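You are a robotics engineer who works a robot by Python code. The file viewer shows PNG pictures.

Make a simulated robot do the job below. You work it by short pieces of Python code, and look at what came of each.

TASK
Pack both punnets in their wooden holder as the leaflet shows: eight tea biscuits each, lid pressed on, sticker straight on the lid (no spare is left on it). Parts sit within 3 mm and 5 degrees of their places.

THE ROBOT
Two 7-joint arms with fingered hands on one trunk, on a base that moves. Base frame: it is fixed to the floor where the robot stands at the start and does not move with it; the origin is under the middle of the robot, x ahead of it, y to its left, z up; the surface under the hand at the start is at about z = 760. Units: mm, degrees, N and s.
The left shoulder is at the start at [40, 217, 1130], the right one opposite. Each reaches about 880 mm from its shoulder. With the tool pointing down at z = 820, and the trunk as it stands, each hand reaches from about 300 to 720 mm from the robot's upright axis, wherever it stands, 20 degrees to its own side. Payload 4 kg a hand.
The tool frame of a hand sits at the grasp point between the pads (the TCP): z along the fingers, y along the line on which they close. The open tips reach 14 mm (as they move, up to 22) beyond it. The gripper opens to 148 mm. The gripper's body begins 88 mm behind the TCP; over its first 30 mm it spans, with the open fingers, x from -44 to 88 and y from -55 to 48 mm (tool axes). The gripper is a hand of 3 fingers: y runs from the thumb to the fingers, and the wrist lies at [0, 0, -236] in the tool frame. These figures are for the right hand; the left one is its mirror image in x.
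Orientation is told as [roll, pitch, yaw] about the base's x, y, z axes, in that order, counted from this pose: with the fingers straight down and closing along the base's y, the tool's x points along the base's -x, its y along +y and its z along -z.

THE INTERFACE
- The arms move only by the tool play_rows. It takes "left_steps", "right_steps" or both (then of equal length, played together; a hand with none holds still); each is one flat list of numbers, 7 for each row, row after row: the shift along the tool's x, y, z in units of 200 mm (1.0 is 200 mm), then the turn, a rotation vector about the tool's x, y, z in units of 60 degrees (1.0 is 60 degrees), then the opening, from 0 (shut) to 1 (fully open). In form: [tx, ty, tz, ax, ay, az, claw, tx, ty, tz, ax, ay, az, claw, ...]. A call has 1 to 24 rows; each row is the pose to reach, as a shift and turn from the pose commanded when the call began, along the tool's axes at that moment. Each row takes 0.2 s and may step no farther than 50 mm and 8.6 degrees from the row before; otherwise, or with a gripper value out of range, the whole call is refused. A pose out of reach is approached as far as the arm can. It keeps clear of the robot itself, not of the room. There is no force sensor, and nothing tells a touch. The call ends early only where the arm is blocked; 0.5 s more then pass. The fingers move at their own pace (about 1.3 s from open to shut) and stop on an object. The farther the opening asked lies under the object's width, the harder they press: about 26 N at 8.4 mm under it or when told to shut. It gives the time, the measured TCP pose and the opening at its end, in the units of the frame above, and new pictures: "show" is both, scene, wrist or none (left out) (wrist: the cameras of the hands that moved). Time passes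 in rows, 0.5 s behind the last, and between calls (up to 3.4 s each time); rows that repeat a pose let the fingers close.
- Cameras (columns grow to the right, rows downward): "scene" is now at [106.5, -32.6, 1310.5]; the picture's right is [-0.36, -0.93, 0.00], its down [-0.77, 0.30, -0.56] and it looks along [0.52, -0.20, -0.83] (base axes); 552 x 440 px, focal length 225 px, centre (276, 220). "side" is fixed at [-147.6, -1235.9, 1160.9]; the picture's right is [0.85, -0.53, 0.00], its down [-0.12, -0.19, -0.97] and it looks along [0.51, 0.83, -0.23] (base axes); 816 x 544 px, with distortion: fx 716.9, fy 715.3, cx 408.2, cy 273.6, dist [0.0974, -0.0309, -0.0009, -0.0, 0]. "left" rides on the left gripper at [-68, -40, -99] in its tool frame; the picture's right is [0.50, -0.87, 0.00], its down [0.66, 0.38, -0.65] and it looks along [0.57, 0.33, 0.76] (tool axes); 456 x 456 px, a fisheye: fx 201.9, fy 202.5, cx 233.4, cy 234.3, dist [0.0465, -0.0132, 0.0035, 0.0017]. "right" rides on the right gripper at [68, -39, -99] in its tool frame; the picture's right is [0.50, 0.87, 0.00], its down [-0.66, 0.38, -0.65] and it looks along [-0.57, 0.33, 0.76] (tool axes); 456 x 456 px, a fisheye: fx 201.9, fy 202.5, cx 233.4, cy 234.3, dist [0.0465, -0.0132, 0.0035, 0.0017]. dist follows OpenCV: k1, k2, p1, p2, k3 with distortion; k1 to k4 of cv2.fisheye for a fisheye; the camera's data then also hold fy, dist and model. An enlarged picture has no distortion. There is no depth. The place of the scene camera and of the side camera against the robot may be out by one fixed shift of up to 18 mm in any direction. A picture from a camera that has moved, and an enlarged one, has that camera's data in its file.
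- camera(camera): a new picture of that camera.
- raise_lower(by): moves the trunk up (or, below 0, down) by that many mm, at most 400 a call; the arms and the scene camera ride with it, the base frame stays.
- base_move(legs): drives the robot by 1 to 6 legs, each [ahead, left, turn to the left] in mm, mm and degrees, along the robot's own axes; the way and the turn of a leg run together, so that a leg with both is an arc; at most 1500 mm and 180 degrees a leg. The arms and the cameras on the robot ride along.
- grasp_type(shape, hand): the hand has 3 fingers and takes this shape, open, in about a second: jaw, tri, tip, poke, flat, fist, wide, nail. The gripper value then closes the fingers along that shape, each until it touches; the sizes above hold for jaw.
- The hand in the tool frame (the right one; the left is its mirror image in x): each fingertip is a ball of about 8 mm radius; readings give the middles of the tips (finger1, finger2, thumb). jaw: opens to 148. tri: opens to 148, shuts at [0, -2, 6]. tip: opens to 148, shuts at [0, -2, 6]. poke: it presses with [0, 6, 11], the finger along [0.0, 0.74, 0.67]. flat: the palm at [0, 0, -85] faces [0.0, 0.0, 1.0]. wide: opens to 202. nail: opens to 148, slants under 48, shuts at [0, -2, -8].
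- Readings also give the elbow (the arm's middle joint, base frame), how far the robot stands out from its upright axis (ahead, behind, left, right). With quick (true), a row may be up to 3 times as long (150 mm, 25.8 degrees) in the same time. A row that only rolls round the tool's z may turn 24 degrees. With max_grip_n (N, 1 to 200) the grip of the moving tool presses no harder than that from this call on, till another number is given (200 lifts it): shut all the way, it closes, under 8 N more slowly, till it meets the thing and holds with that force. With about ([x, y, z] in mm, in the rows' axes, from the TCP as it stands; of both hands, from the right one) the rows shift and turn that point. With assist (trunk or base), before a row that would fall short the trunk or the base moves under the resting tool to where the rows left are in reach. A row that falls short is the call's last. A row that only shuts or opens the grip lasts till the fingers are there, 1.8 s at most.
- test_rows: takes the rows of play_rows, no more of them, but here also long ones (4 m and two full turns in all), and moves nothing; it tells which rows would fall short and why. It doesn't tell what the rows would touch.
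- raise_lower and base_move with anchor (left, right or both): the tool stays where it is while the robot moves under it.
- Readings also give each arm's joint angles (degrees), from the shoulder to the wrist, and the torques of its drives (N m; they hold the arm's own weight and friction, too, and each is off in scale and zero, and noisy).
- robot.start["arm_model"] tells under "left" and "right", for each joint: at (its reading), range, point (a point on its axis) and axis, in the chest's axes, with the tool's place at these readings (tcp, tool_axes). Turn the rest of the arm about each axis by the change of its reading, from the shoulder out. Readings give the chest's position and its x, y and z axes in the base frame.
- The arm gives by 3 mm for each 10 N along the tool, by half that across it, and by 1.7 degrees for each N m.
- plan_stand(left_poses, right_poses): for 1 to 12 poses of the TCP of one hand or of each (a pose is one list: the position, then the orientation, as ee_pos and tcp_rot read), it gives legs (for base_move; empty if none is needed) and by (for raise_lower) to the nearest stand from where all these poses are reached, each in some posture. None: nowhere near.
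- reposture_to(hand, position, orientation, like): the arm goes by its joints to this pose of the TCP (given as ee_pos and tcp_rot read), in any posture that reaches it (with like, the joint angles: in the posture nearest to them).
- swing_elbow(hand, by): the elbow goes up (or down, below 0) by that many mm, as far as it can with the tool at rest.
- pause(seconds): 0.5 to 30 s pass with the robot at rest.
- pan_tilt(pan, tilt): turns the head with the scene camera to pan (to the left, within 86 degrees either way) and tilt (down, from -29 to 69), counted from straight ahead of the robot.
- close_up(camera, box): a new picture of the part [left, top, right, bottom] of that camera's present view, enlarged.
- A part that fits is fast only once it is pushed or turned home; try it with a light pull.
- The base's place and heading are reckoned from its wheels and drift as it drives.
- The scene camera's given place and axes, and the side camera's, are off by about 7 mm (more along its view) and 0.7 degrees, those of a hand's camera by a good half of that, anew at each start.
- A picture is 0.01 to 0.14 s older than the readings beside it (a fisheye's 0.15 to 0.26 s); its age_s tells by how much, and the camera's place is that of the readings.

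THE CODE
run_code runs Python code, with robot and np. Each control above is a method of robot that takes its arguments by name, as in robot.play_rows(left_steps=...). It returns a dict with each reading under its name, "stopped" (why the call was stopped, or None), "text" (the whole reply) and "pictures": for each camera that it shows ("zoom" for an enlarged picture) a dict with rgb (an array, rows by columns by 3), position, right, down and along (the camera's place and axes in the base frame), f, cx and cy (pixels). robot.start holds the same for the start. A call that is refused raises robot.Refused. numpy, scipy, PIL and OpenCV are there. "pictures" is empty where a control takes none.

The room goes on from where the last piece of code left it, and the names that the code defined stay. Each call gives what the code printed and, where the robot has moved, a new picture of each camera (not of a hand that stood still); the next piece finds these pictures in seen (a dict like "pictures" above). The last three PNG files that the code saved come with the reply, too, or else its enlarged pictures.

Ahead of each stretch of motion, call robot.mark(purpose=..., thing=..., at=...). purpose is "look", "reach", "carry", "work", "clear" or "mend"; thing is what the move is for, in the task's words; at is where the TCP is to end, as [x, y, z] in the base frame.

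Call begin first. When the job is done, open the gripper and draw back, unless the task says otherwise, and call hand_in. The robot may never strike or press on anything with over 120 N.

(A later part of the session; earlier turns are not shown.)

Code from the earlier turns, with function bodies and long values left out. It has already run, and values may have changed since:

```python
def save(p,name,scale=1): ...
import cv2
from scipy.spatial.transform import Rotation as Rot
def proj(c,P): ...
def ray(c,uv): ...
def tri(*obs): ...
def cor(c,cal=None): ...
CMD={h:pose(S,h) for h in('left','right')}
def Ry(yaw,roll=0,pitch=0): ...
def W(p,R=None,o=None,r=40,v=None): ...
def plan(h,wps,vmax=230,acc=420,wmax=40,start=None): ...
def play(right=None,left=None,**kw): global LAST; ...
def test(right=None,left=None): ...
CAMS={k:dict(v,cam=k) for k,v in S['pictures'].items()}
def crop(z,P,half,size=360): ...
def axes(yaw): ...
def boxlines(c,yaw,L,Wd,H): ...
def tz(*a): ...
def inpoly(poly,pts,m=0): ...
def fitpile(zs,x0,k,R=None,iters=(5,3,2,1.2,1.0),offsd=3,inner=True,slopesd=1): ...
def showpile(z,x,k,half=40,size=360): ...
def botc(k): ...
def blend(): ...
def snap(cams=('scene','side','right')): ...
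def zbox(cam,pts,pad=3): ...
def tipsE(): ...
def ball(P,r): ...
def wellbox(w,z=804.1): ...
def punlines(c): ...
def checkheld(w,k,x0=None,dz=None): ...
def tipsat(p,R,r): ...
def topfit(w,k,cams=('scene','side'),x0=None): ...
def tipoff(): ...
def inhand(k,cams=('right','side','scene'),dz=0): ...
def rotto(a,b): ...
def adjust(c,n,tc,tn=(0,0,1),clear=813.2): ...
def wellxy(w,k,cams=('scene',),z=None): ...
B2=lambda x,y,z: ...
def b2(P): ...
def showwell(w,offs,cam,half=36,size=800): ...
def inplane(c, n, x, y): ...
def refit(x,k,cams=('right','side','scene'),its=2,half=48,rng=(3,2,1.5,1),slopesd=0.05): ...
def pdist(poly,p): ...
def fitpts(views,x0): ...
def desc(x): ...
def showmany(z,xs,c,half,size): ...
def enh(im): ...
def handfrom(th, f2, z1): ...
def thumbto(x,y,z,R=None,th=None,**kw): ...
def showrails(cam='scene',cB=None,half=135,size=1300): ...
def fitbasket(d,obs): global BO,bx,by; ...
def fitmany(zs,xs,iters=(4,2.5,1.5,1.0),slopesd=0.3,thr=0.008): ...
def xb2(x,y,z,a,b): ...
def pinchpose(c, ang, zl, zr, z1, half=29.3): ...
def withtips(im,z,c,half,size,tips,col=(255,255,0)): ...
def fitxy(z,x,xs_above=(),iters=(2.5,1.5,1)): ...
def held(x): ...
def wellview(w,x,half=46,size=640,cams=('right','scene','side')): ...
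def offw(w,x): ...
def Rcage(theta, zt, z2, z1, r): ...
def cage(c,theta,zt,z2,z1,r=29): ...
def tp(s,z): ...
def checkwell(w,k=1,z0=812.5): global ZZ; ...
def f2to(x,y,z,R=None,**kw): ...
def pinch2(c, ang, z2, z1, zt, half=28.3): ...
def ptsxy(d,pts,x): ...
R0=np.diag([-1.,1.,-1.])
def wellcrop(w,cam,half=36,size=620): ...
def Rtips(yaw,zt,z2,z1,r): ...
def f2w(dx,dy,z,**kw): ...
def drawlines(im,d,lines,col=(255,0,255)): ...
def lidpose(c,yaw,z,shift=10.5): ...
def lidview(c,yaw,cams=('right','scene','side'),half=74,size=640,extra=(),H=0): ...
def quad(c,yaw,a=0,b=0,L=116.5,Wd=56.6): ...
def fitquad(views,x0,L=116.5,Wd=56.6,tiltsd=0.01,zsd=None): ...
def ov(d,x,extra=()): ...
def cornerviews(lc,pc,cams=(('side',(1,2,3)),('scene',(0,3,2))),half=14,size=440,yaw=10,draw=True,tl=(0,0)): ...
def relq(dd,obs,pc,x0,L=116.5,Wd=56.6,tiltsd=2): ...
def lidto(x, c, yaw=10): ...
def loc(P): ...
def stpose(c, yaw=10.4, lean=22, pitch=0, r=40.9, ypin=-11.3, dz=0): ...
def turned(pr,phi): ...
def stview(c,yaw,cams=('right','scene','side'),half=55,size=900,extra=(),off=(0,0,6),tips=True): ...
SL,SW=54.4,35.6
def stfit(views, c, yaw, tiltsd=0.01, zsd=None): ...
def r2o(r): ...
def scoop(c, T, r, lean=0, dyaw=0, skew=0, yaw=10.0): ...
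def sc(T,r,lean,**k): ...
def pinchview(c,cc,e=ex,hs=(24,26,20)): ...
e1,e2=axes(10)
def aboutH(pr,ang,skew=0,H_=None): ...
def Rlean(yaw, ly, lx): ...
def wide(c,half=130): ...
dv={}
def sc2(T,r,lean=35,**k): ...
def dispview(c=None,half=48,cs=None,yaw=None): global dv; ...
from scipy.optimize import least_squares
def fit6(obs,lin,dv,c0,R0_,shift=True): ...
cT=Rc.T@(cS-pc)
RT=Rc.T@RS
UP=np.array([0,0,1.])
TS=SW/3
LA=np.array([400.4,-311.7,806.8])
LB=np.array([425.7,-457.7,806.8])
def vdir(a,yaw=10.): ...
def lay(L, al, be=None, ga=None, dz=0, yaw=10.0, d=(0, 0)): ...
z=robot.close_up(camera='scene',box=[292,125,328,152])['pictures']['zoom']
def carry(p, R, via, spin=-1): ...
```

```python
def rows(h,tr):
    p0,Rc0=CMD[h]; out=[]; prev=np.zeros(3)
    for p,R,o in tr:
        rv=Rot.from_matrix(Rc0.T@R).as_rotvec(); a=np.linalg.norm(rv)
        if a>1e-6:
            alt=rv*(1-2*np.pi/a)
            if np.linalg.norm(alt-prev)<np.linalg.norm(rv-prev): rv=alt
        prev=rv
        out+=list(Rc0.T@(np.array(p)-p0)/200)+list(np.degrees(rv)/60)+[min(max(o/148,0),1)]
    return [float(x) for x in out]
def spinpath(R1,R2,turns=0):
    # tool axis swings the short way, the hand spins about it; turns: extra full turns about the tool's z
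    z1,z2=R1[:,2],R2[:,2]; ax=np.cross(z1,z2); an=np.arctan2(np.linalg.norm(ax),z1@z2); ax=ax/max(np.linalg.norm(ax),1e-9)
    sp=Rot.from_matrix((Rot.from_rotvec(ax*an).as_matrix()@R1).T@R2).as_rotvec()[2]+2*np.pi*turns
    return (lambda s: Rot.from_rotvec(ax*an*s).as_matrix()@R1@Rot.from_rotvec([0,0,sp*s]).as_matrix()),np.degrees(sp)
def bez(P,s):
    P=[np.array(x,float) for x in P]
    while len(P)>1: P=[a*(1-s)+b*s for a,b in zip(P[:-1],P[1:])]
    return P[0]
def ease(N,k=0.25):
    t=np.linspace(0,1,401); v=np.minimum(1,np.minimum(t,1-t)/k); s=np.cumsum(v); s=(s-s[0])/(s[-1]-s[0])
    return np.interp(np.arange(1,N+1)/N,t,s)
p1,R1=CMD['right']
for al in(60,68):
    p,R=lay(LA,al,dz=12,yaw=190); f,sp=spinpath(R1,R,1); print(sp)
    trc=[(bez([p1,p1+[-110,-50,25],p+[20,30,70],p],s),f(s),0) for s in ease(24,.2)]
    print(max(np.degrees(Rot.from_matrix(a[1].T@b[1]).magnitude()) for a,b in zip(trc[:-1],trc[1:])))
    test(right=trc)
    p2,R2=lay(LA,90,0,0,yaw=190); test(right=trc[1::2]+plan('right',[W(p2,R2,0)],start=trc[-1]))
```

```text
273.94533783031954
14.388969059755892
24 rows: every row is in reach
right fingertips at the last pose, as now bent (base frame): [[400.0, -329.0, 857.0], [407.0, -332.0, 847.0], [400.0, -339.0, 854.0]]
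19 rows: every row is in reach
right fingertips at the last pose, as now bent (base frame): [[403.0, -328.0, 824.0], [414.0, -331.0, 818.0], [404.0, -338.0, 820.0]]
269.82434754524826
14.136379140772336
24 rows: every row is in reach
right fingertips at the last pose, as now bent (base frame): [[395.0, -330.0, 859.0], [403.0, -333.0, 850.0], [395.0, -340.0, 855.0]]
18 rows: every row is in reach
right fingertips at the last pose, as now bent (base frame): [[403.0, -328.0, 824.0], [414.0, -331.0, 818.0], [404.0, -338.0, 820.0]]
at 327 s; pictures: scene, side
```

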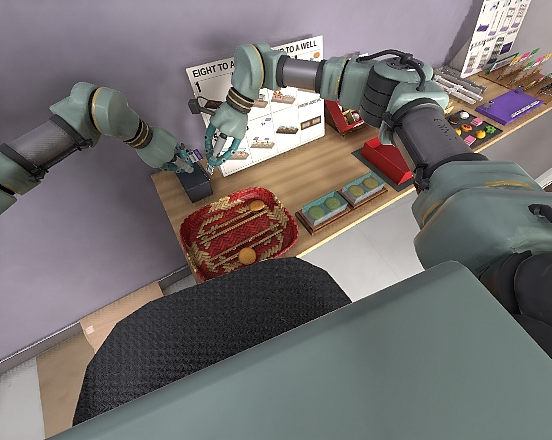

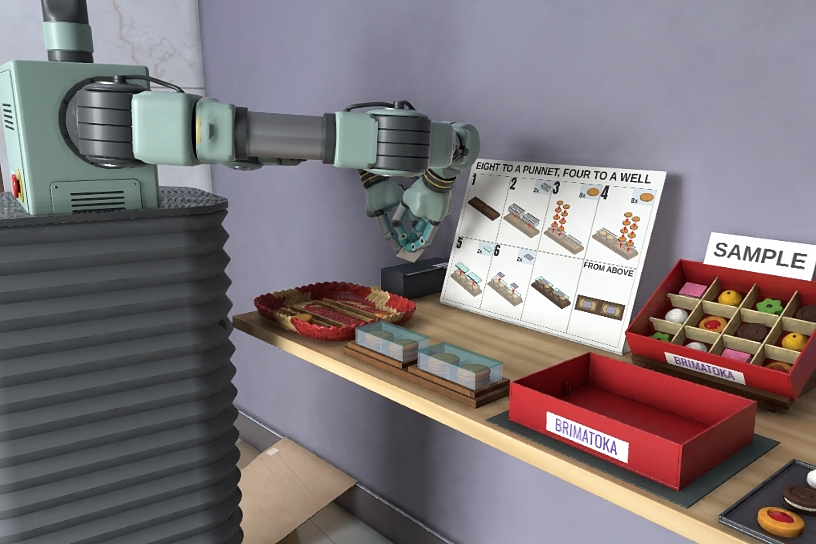

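```python
p1,R1=CMD['right']
p,R=lay(LA,60,dz=10,yaw=190); f,sp=spinpath(R1,R,1)
trc=[(bez([p1,p1+[-130,-45,25],p+[10,40,70],p],s),f(s),0) for s in ease(24,.2)]
def leafgap(p,R):
    g=[]
    for q,rad in(([68,-39,-99],32),([0,0,-136],50),([0,0,-236],55),([43,25,-70],14),([-43,25,-70],14),([0,-50,-70],14)):
        x,y,z=loc(p+R@q); g.append((4.4+0.332*(min(z,1050)-768)-x)*0.95-rad)
    return min(g)
gaps=[leafgap(a,b) for a,b,_ in trc]; print(np.round(gaps), np.round([t[0][2] for t in trc]))
assert min(gaps)>15
robot.mark(purpose='carry',thing='sticker (to the left lid)',at=list(map(float,p)))
r=play(right=trc,quick=True)
snap()
def stlines(L,yaw=10.): return [boxlines(L+[0,0,.4],yaw,SL,SW,0)[0],boxlines(L,yaw,116.5,56.6,0)[0]]
def layview(L,half=62,off=(0,0,12),cams=('right','scene','side'),extra=(),draw=True):
    global dv
    for cam,n in zip(cams,'abc'):
        cc=L+off; z=zbox(cam,ball(cc,half+10),3); d=crop(z,cc,half,1100); dv[cam]=d; im=enh(d['rgb']).copy()
        if draw: im=drawlines(im,d,stlines(L),(255,255,0)); im=drawlines(im,d,list(extra),(255,0,0))
        save(im,n+'.png')
def heldlines():
    c=CAMS['right']; return [np.array([c['tcp']+c['R']@(cT+RT@[a*SL/2,b*SW/2,0]) for a,b in((-1,-1),(1,-1),(1,1),(-1,1),(-1,-1))])]
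layview(LA,extra=heldlines())
```

```text
[ 62.  66.  73.  84.  95.  95.  98. 104. 114. 127. 144. 165. 187. 193. 196. 198. 198. 198. 198. 196. 194. 190. 188. 187.] [895. 896. 898. 901. 903. 906. 908. 910. 911. 912. 912. 911. 909. 906. 903. 899. 893. 887. 880. 872. 865. 860. 857. 856.]
t 332.7 stopped None | right [ 403.8 -335.4  854.5] rpy [5.4, 39.5, -17.8] w 0.5 | err [-0.44 -0.88 -1.17] [ 0.02 -0.06  0.04]
   tips [[3.5, 3.0, 3.7], [-8.5, 2.4, 7.7], [0.3, -6.1, 4.9]] q [100.1, 50.4, -124.7, 80.3, -84.8, 112.1, 91.9] tq [16.42, -1.83, 5.41, -0.49, 0.34, 0.36, -0.03] chest [4.5, -0.9, 1123.8]
reading-cmd, cam-cmd [-0.44 -0.88 -1.17] [-1.79  0.67  0.28]
at 333 s; pictures: scene, right, side, a.png, b.png, c.png
```

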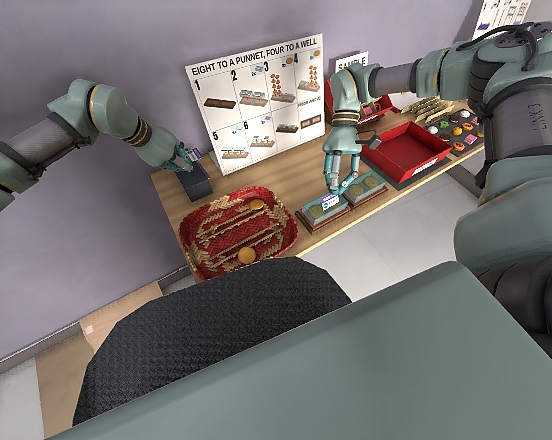

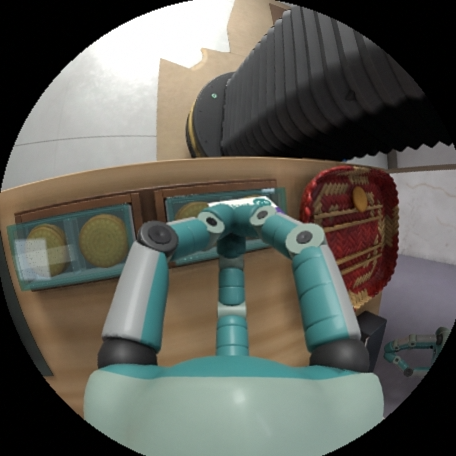

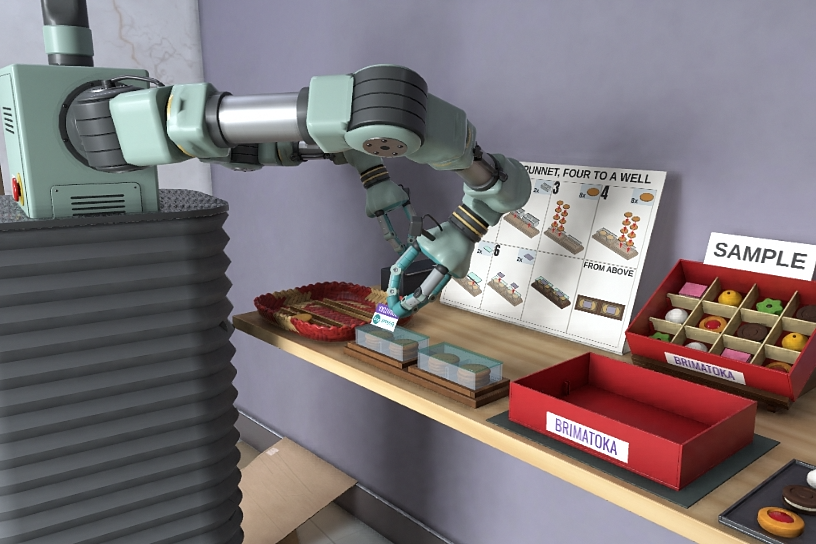

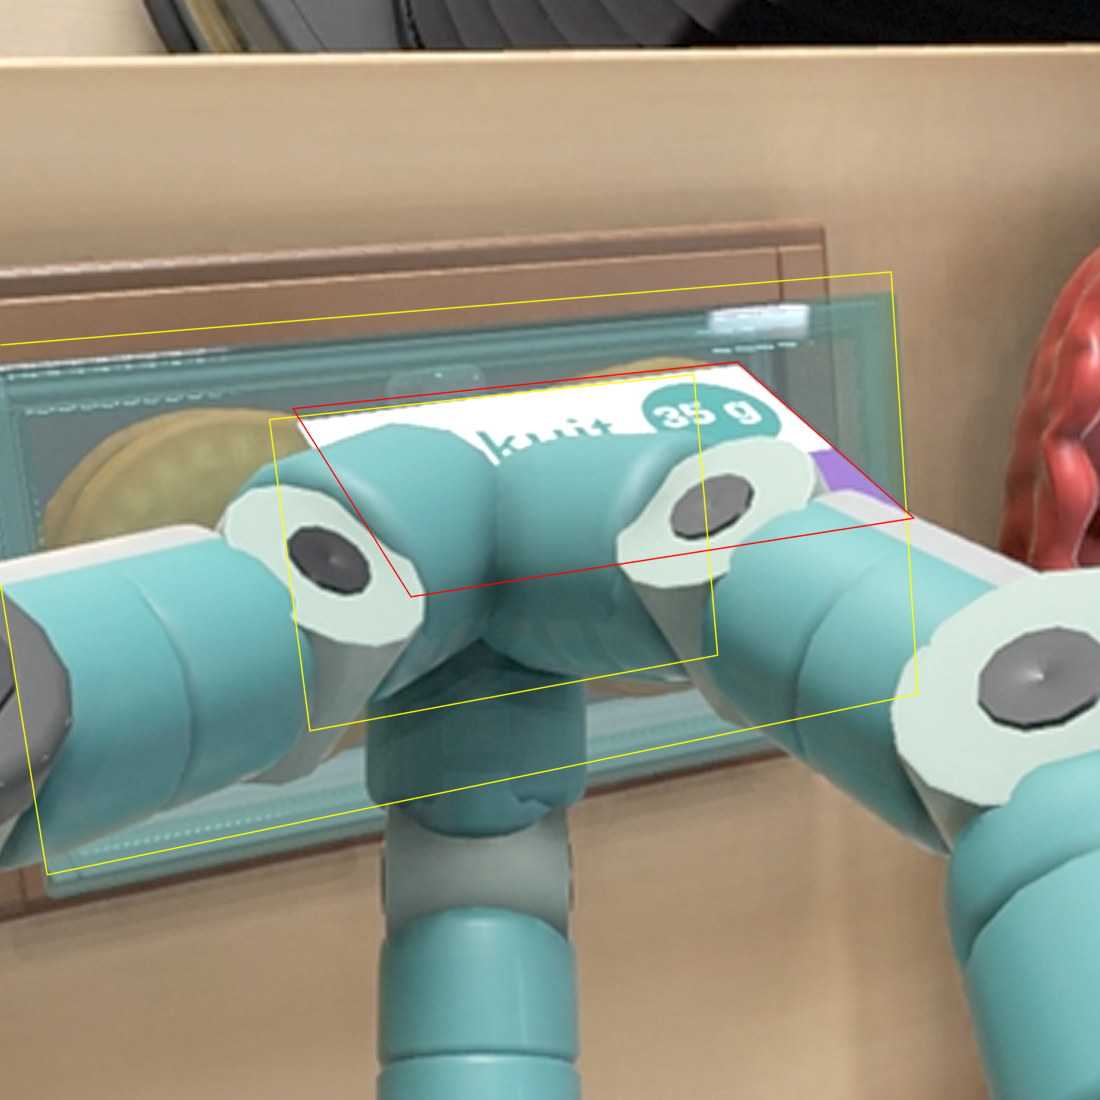

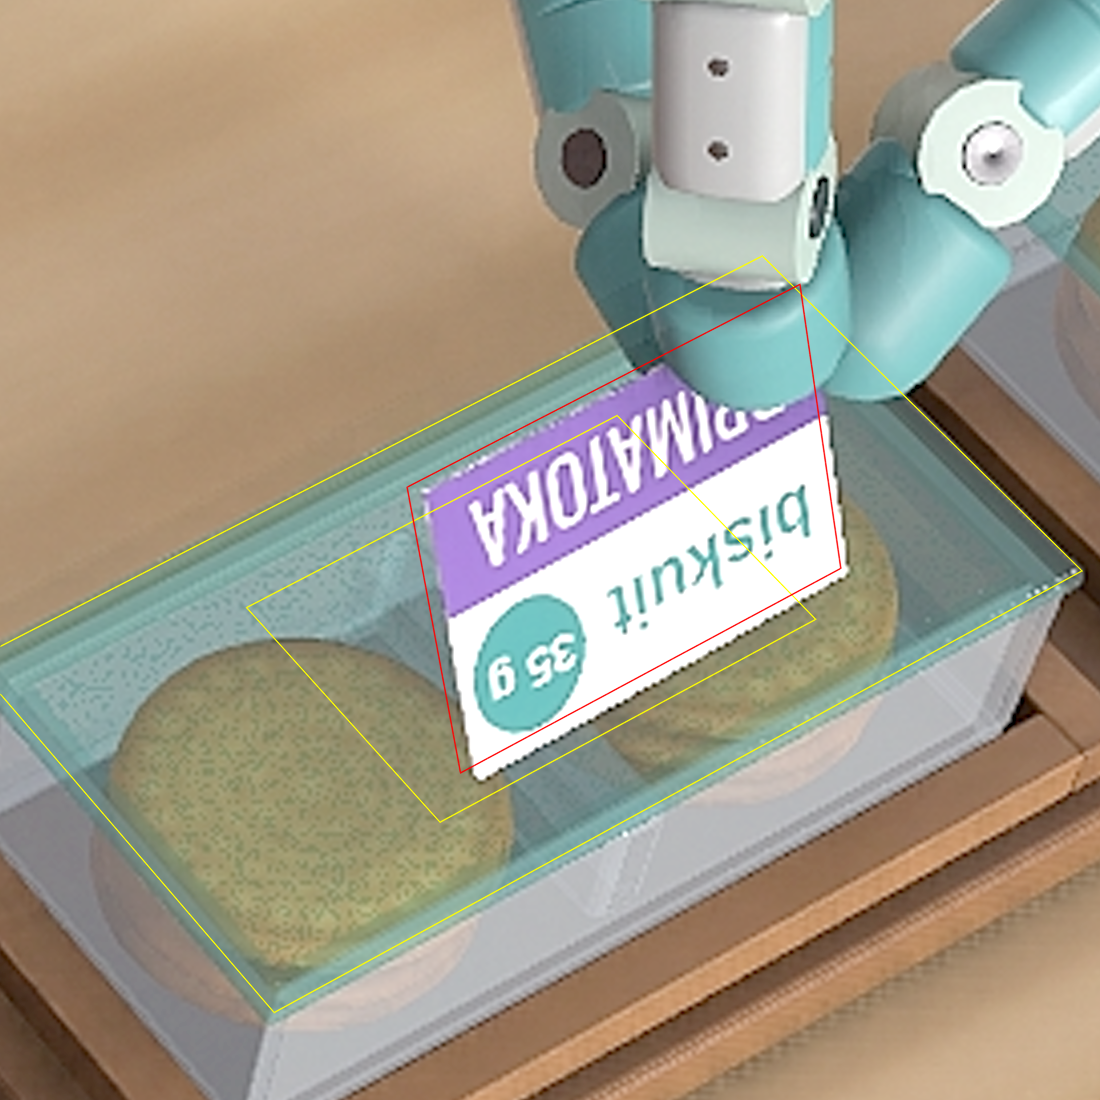

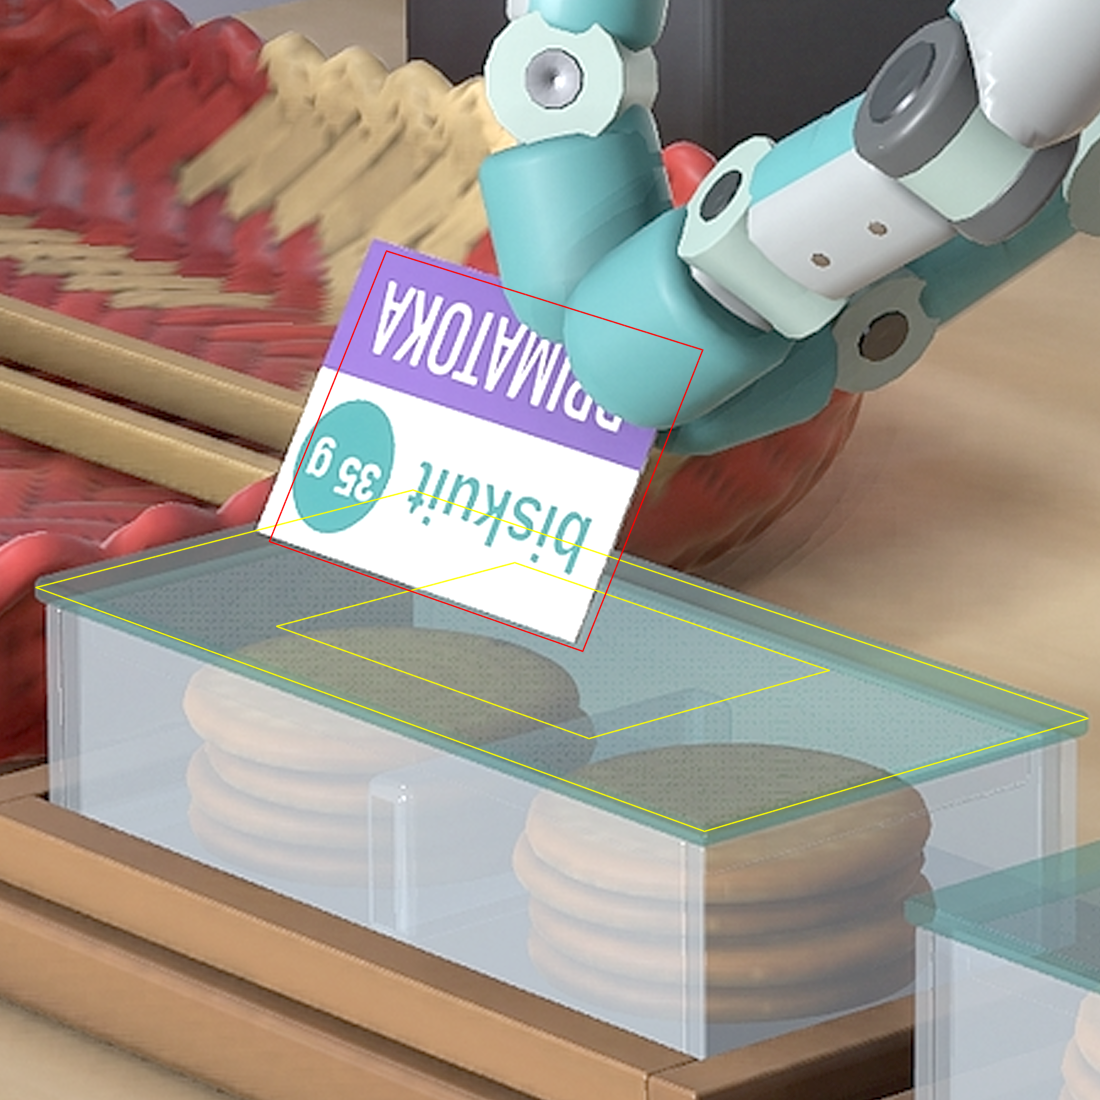

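```python
def lidpts(L,yaw,sx,sy):
    a,b=axes(yaw); return L+sx*28.3*a+sy*58.25*b
def jointfit(obs,lin,lobs,llin,L,c0,R0_,sig=25):
    cams=sorted(set(o[0] for o in obs+lobs))
    def res(x):
        Rs=Rot.from_rotvec(x[3:6]).as_matrix()@R0_; c=x[:3]; out=[]
        sh={k:x[8+2*i:10+2*i] for i,k in enumerate(cams)}
        P=lambda s: c+Rs@[s[0]*SL/2,(x[6] if s[1] is None else s[1]*SW/2),0.4]
        Q=lambda s: lidpts(L,10+x[7],*s)
        for F,ob,li in((P,obs,lin),(Q,lobs,llin)):
            for k,s,uv in ob: out+=list((proj(cor(dv[k]),F(s))[0]+sh[k]-uv)/3)
            for k,s0,s1,uv in li:
                a,b=proj(cor(dv[k]),[F(s0),F(s1)])+sh[k]; t=(b-a)/np.linalg.norm(b-a); out.append(((uv-a)@[-t[1],t[0]])/3)
        for k in cams: out+=list(sh[k]/sig)
        out.append((x[6]+2.5)/2)
        return np.array(out)
    s=least_squares(res,np.r_[c0,0,0,0,-2.5,0,np.zeros(2*len(cams))]); x=s.x
    print('res',np.round(res(x),1),'vb',x[6],'lid dyaw',x[7],'shifts',cams,x[8:])
    return x[:3],Rot.from_rotvec(x[3:6]).as_matrix()@R0_
obs=[('scene',(1,1),(478,781)),('scene',(-1,1),(847,573)),('scene',(1,-1),(421,490)),('scene',(1,None),(449,617)),('scene',(-1,None),(829,414)),
     ('side',(1,1),(258,532)),('side',(-1,1),(576,643)),('side',(1,-1),(371,240)),('side',(1,None),(322,366)),('side',(-1,None),(641,470)),
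     ('right',(-1,1),(298,422)),('right',(1,1),(738,366)),('right',(1,None),(830,452))]
lobs=[('scene',(-1,1),(275,1012)),('scene',(-1,-1),(1081,571)),('side',(-1,1),(37,580)),('side',(1,-1),(1086,713)),('side',(-1,-1),(707,825)),('right',(-1,1),(896,294)),('right',(1,-1),(47,896))]
llin=[('scene',(1,1),(1,-1),(100,596)),('scene',(1,1),(1,-1),(600,344)),('right',(-1,1),(-1,-1),(100,359))]
pC,RC=CMD['right']
cS,RS=jointfit(obs,[],lobs,llin,LA,pC+RC@cT,RC@RT)
def rel(P,L=LA): P=np.array(P)-L; return np.round([P@e1,P@e2,P[2]],2)
for nm,s in(('TL',(-1,1)),('TR',(1,1)),('BR',(1,-1)),('BL',(-1,-1))): print(nm,rel(cS+RS@[s[0]*SL/2,s[1]*SW/2,0]),'planned',rel(pC+RC@(cT+RT@[s[0]*SL/2,s[1]*SW/2,0])))
print(np.degrees(Rot.from_matrix(RS@(RC@RT).T).as_rotvec()))
```

```text
res [-0.9 -0.5  1.2 -0.4  0.6  1.2 -1.   0.9 -0.3 -0.4 -0.4 -0.3 -0.1  0.   0.7 -0.   0.3 -0.   0.8  0.6 -1.7 -0.3  0.8  0.7  1.5 -1.   0.   0.2  0.9  0.2 -0.5
  0.2  0.4 -0.4 -1.3 -0.1 -1.   0.3  0.4  0.2  0.   1.1 -0.   0.1  0.9  0.1  0.  -0.  -0.3  0.1] vb -2.3612098742188987 lid dyaw -0.06106915027736187 shifts ['right', 'scene', 'side'] [ 1.58 22.43  1.55  0.16 -0.67 -6.72]
TL [-19.28 -27.34  10.85] planned [-17.8 -27.2  10.8]
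TR [-20.15  27.05  11.32] planned [-17.8  27.2  10.8]
BR [-2.5  27.07 42.24] planned [ 0.   27.2  41.63]
BL [ -1.64 -27.32  41.77] planned [ -0.   -27.2   41.63]
[ 0.54 -0.2   0.91]
at 333 s; pictures: none, as the robot has not moved
```

```python
cT=RC.T@(cS-pC); RT=RC.T@RS
st=[lay(LA,60,dz=0.5,yaw=190,d=(0.4,0)),lay(LA,61,50,46,yaw=190),lay(LA,63,38,29,yaw=190)]
tr=plan('right',[W(st[0][0],st[0][1],0,r=1.5,v=20),W(st[1][0],st[1][1],0,r=2,v=14),W(st[2][0],st[2][1],0,v=14)])
print(len(tr),[s[0] for s in st])
robot.mark(purpose='carry',thing='sticker (lay it on the left lid)',at=list(map(float,st[-1][0])))
r=play(right=tr)
snap()
layview(LA,half=50,off=(0,0,8))
```

```text
7 [array([ 405.53, -334.13,  845.98]), array([ 409.57, -333.42,  842.68]), array([ 412.77, -332.85,  838.35])]
t 334.5 stopped None | right [ 411.5 -332.4  837.7] rpy [6.6, 37.0, -18.0] w 0.5 | err [-1.27  0.45 -0.65] [0.14 0.01 0.03]
   tips [[3.5, 3.0, 3.7], [-8.5, 2.4, 7.7], [0.3, -6.1, 4.9]] q [98.0, 50.7, -123.0, 79.9, -84.5, 107.7, 94.0] tq [15.76, -1.51, 5.39, -0.56, 0.26, 0.35, -0.04] chest [4.5, -0.9, 1123.8]
reading-cmd, cam-cmd [-1.27  0.45 -0.65] [-2.9  -0.05 -0.13]
at 334 s; pictures: scene, right, side, a.png, b.png, c.png
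```

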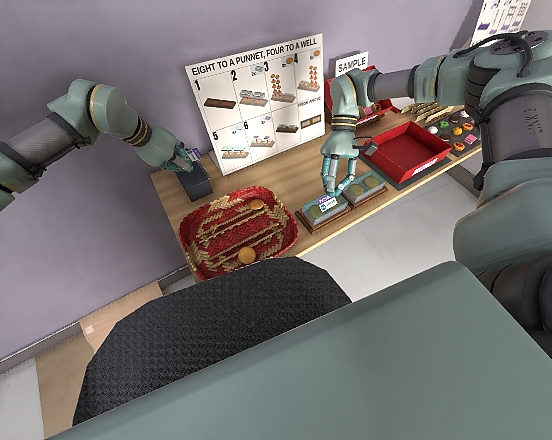

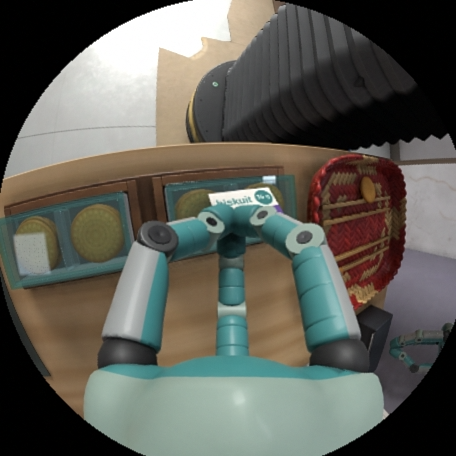

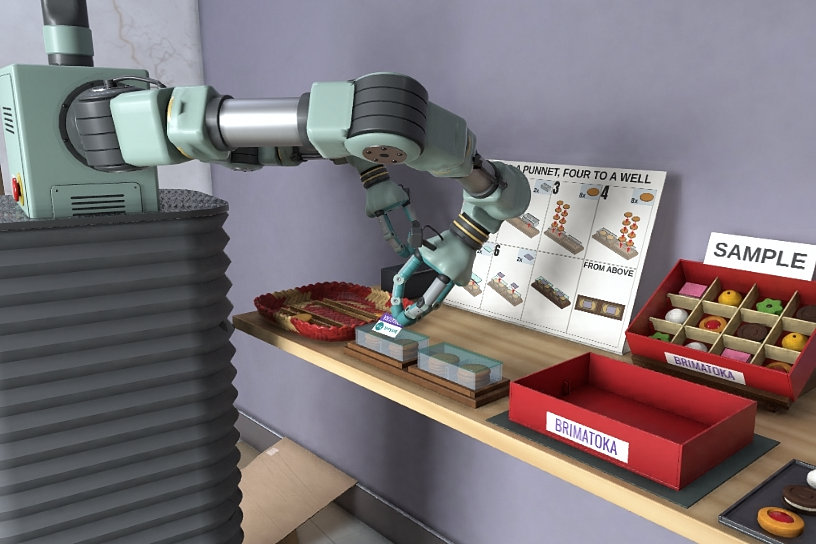

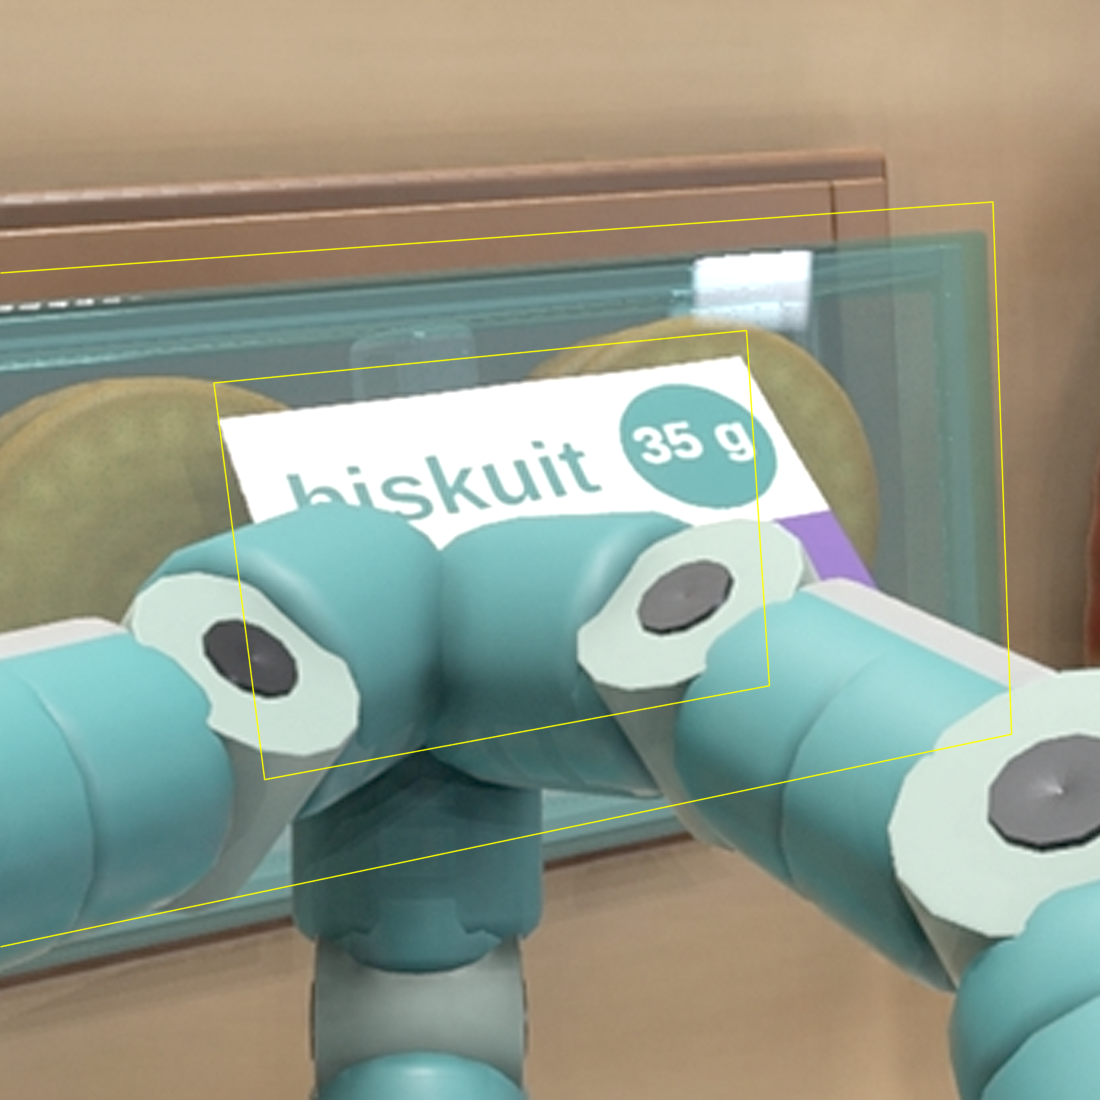

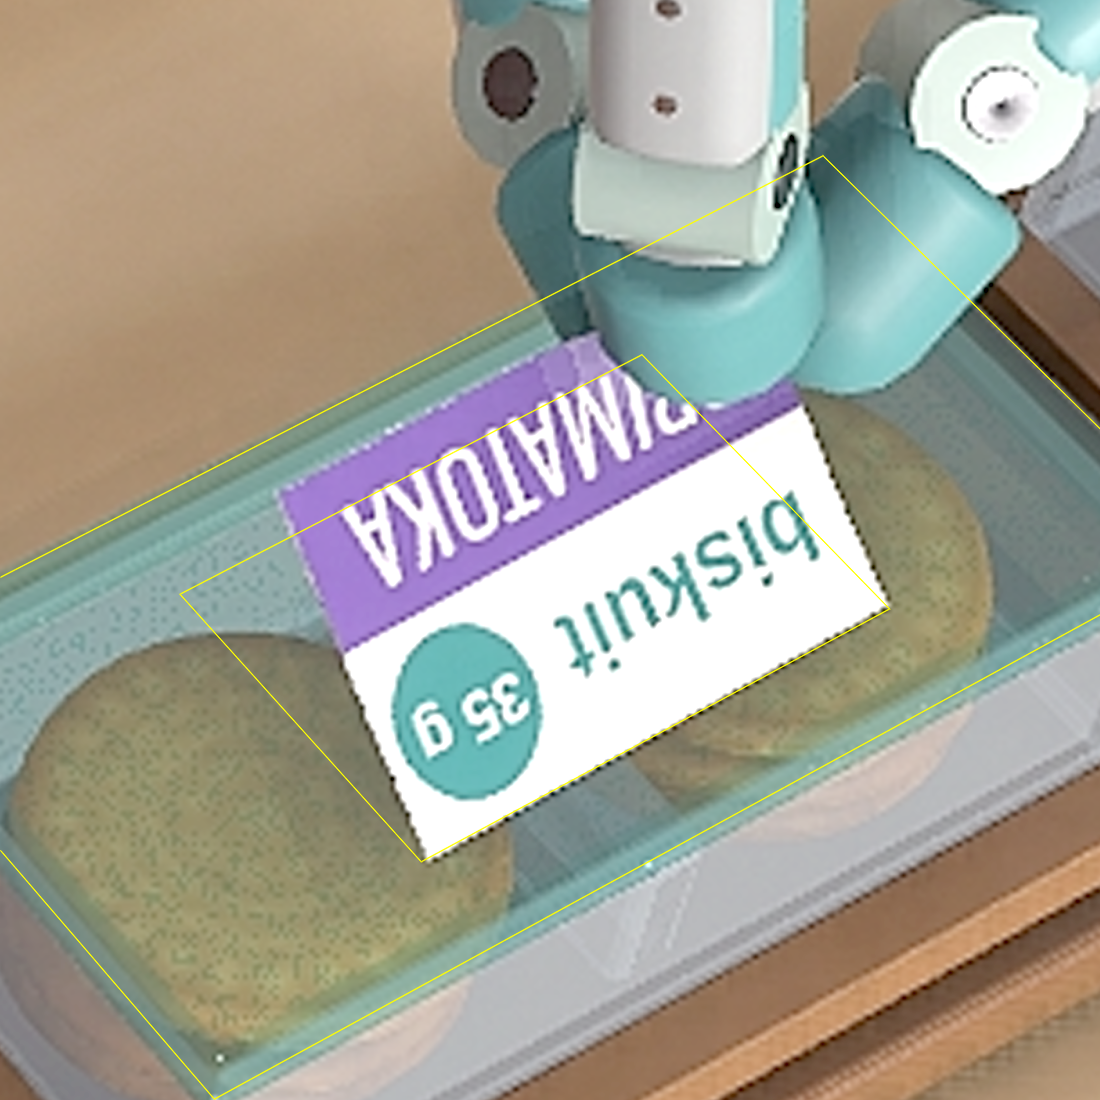

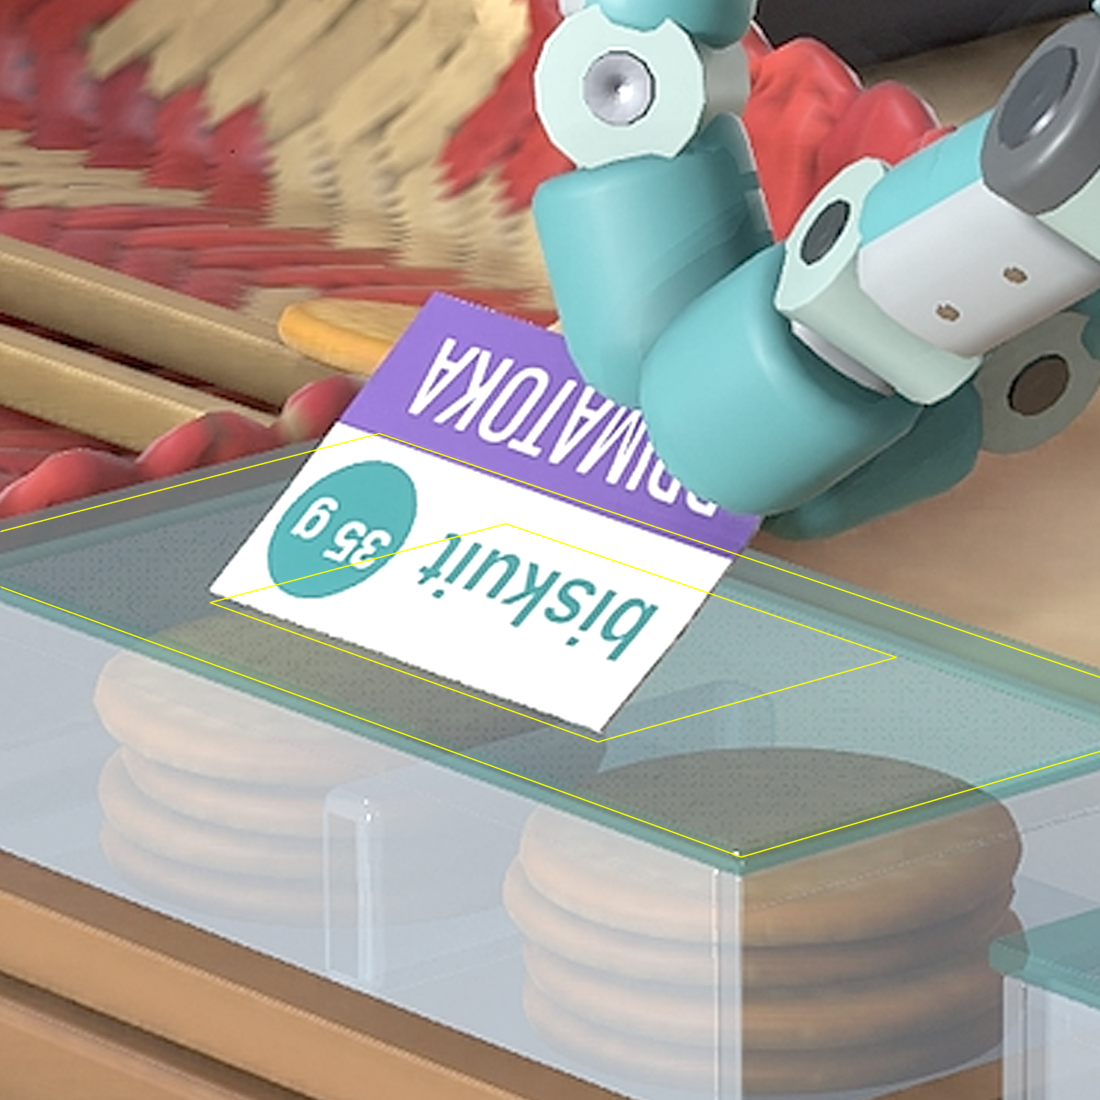

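```python
st=[lay(LA,69,23,9,yaw=190,d=(-.2,0)),lay(LA,77,11,1,yaw=190,d=(-.4,0)),lay(LA,86,3,0,yaw=190,d=(-.5,0))]
tr=plan('right',[W(st[0][0],st[0][1],0,r=2,v=12),W(st[1][0],st[1][1],0,r=2,v=10),W(st[2][0],st[2][1],0,v=8)],wmax=20)
print(len(tr),[s[0] for s in st])
robot.mark(purpose='carry',thing='sticker (lay it on the left lid)',at=list(map(float,st[-1][0])))
r=play(right=tr)
snap()
layview(LA,half=50,off=(0,0,8))
```

```text
10 [array([ 413.98, -332.64,  832.38]), array([ 412.48, -332.9 ,  828.83]), array([ 409.86, -333.36,  827.08])]
t 336.8 stopped None | right [ 409.8 -333.1  827.1] rpy [17.4, 16.4, -13.3] w 0.5 | err [-0.06  0.26  0.02] [-0.02  0.28 -0.18]
   tips [[3.5, 3.0, 3.7], [-8.1, 2.7, 5.7], [0.3, -6.1, 4.9]] q [97.8, 65.8, -115.5, 100.8, -89.5, 83.6, 107.7] tq [12.06, -1.83, 6.17, 0.47, 0.15, 0.03, -0.03] chest [4.1, -1.1, 1123.8]
reading-cmd, cam-cmd [-0.06  0.26  0.02] [-2.5   0.65  0.77]
at 337 s; pictures: scene, right, side, a.png, b.png, c.png
```

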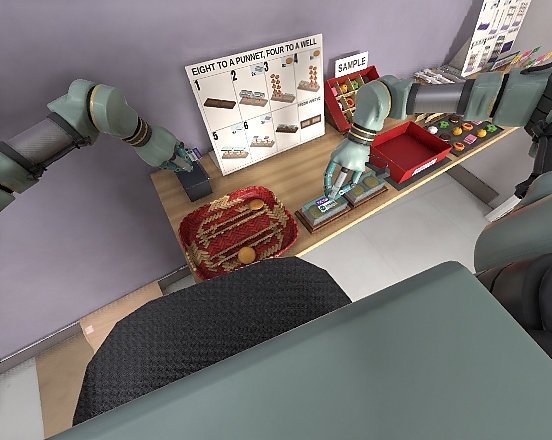

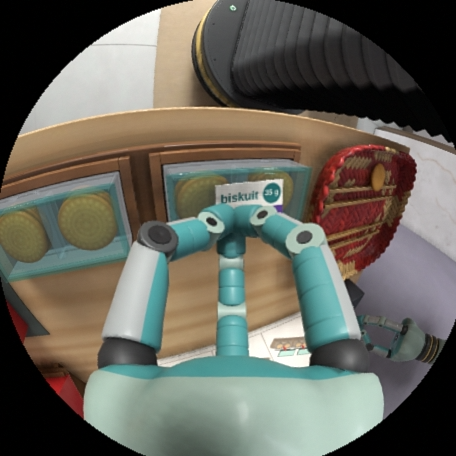

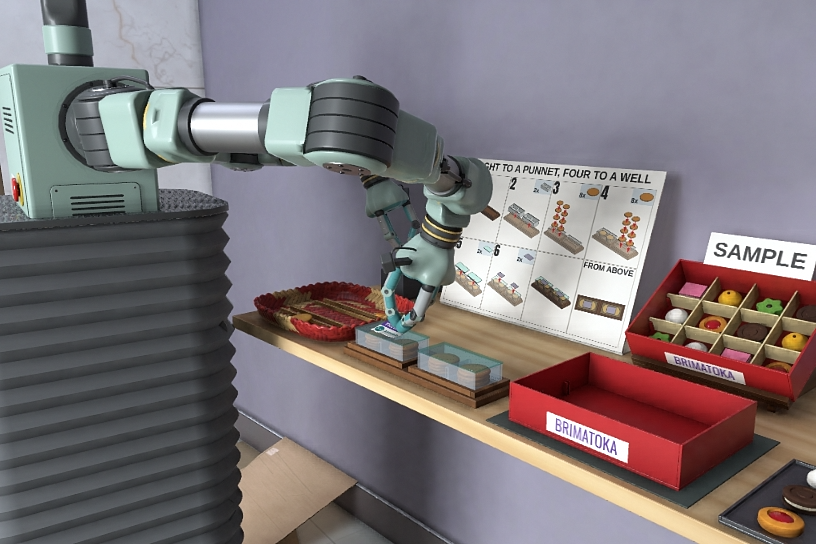

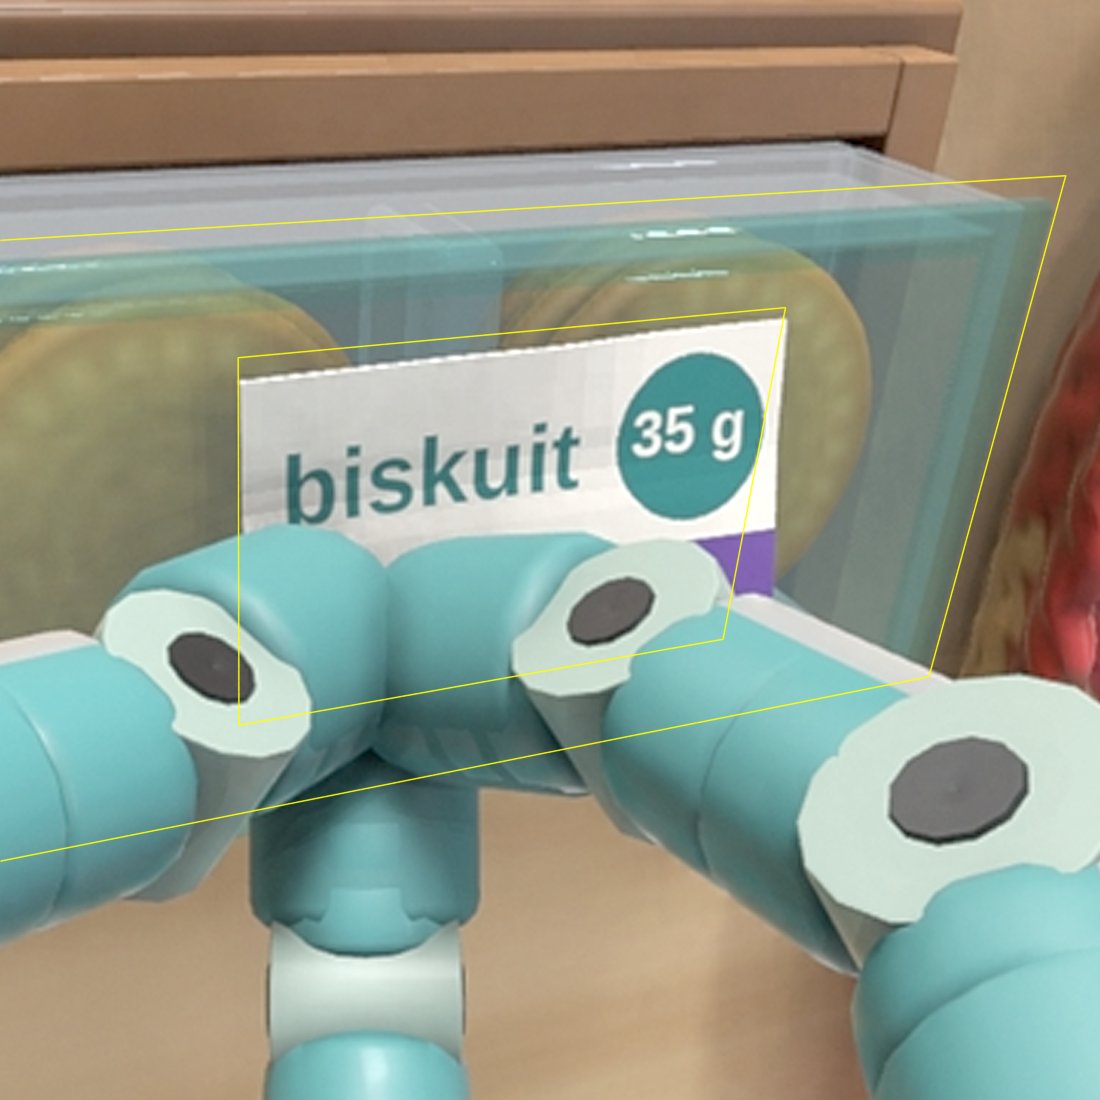

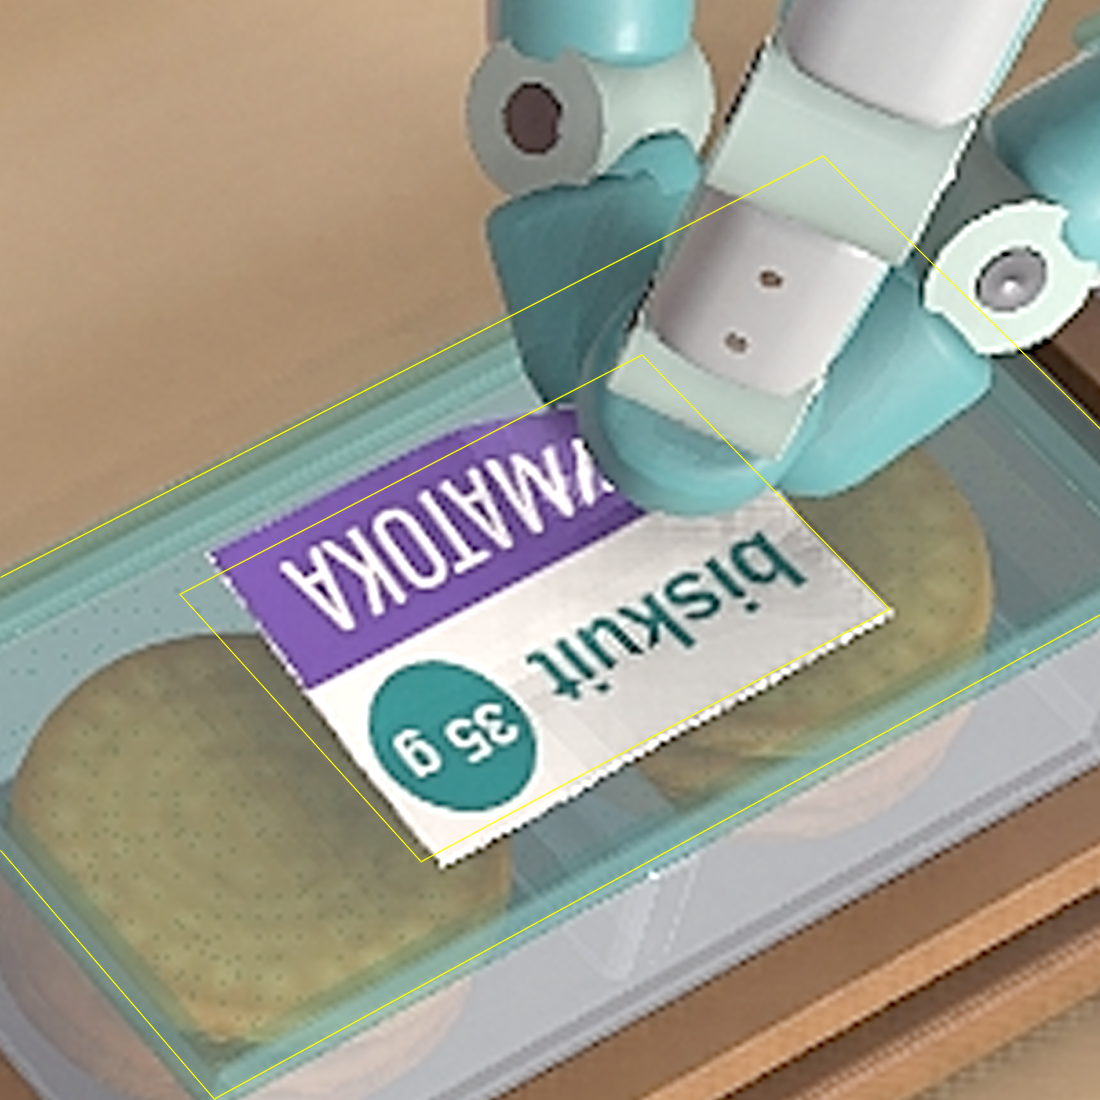

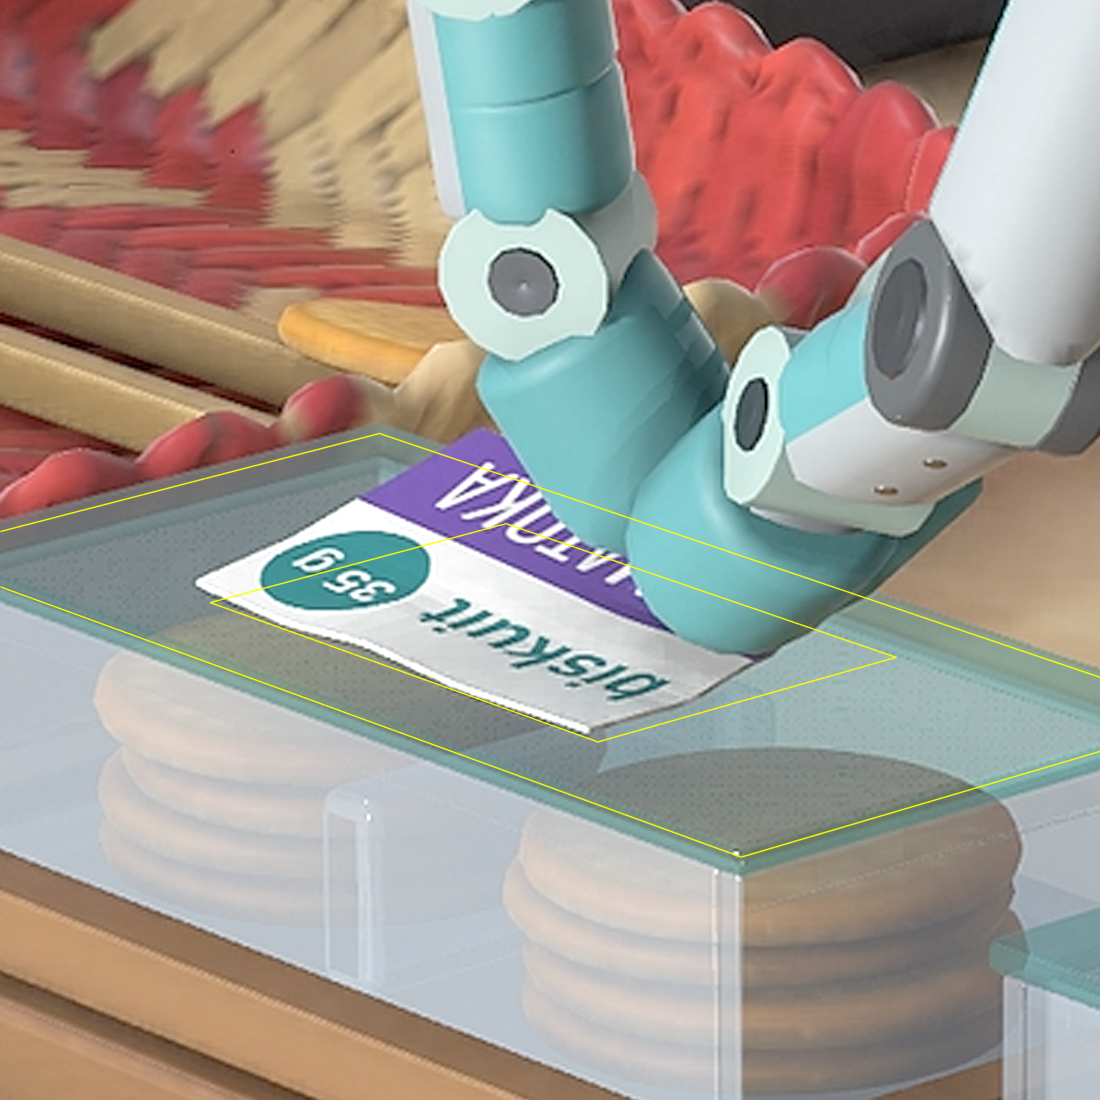

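```python
sh={'side':np.array([-.8,-8.3]),'scene':np.array([1.9,.2]),'right':np.array([-8,24.])}
def T3(**k):
    P,res=tri(*[(cor(dv[c]),np.array(uv)-sh[c]) for c,uv in k.items()]); return rel(P),res
print('TR',T3(scene=(441,866),side=(196,584)),T3(scene=(441,866),side=(196,584),right=(786,318)))
print('TL',T3(scene=(893,613),side=(588,733)),T3(scene=(893,613),side=(588,733),right=(240,380)))
print('BR',T3(scene=(207,549),side=(478,429)))
print('purple R',T3(scene=(305,690),side=(358,499)))
for uv in((755,656),(690,702),(720,680)):
    c=cor(dv['side']); d=ray(c,np.array(uv)-sh['side']); t=((LA-27.2*e2-c['position'])@e2)/(d@e2); print(uv,rel(c['position']+t*d))
print([rel(t) for t in tipsE()])
layview(LA,half=24,off=tuple(-20*e2+[0,0,6]),draw=False)
```

```text
TR (array([-19.59,  26.92,   1.83]), array([0.08, 0.08])) (array([-19.55,  26.87,   1.78]), array([0.1 , 0.09, 0.08]))
TL (array([-18.38, -26.81,   0.58]), array([0.08, 0.08])) (array([-18.23, -26.63,   0.65]), array([0.21, 0.2 , 0.3 ]))
BR (array([15.44, 27.73,  9.46]), array([0.33, 0.33]))
purple R (array([ 0.34, 27.51,  5.67]), array([0.01, 0.01]))
(755, 656) [  0.95 -27.2    3.49]
(690, 702) [ -6.8  -27.2    0.91]
(720, 680) [ -3.23 -27.2    2.17]
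[array([  2.47, -17.32,  19.13]), array([ 12.31, -21.21,  13.96]), array([  1.  , -25.74,  14.52])]
at 337 s; pictures: a.png, b.png, c.png
```

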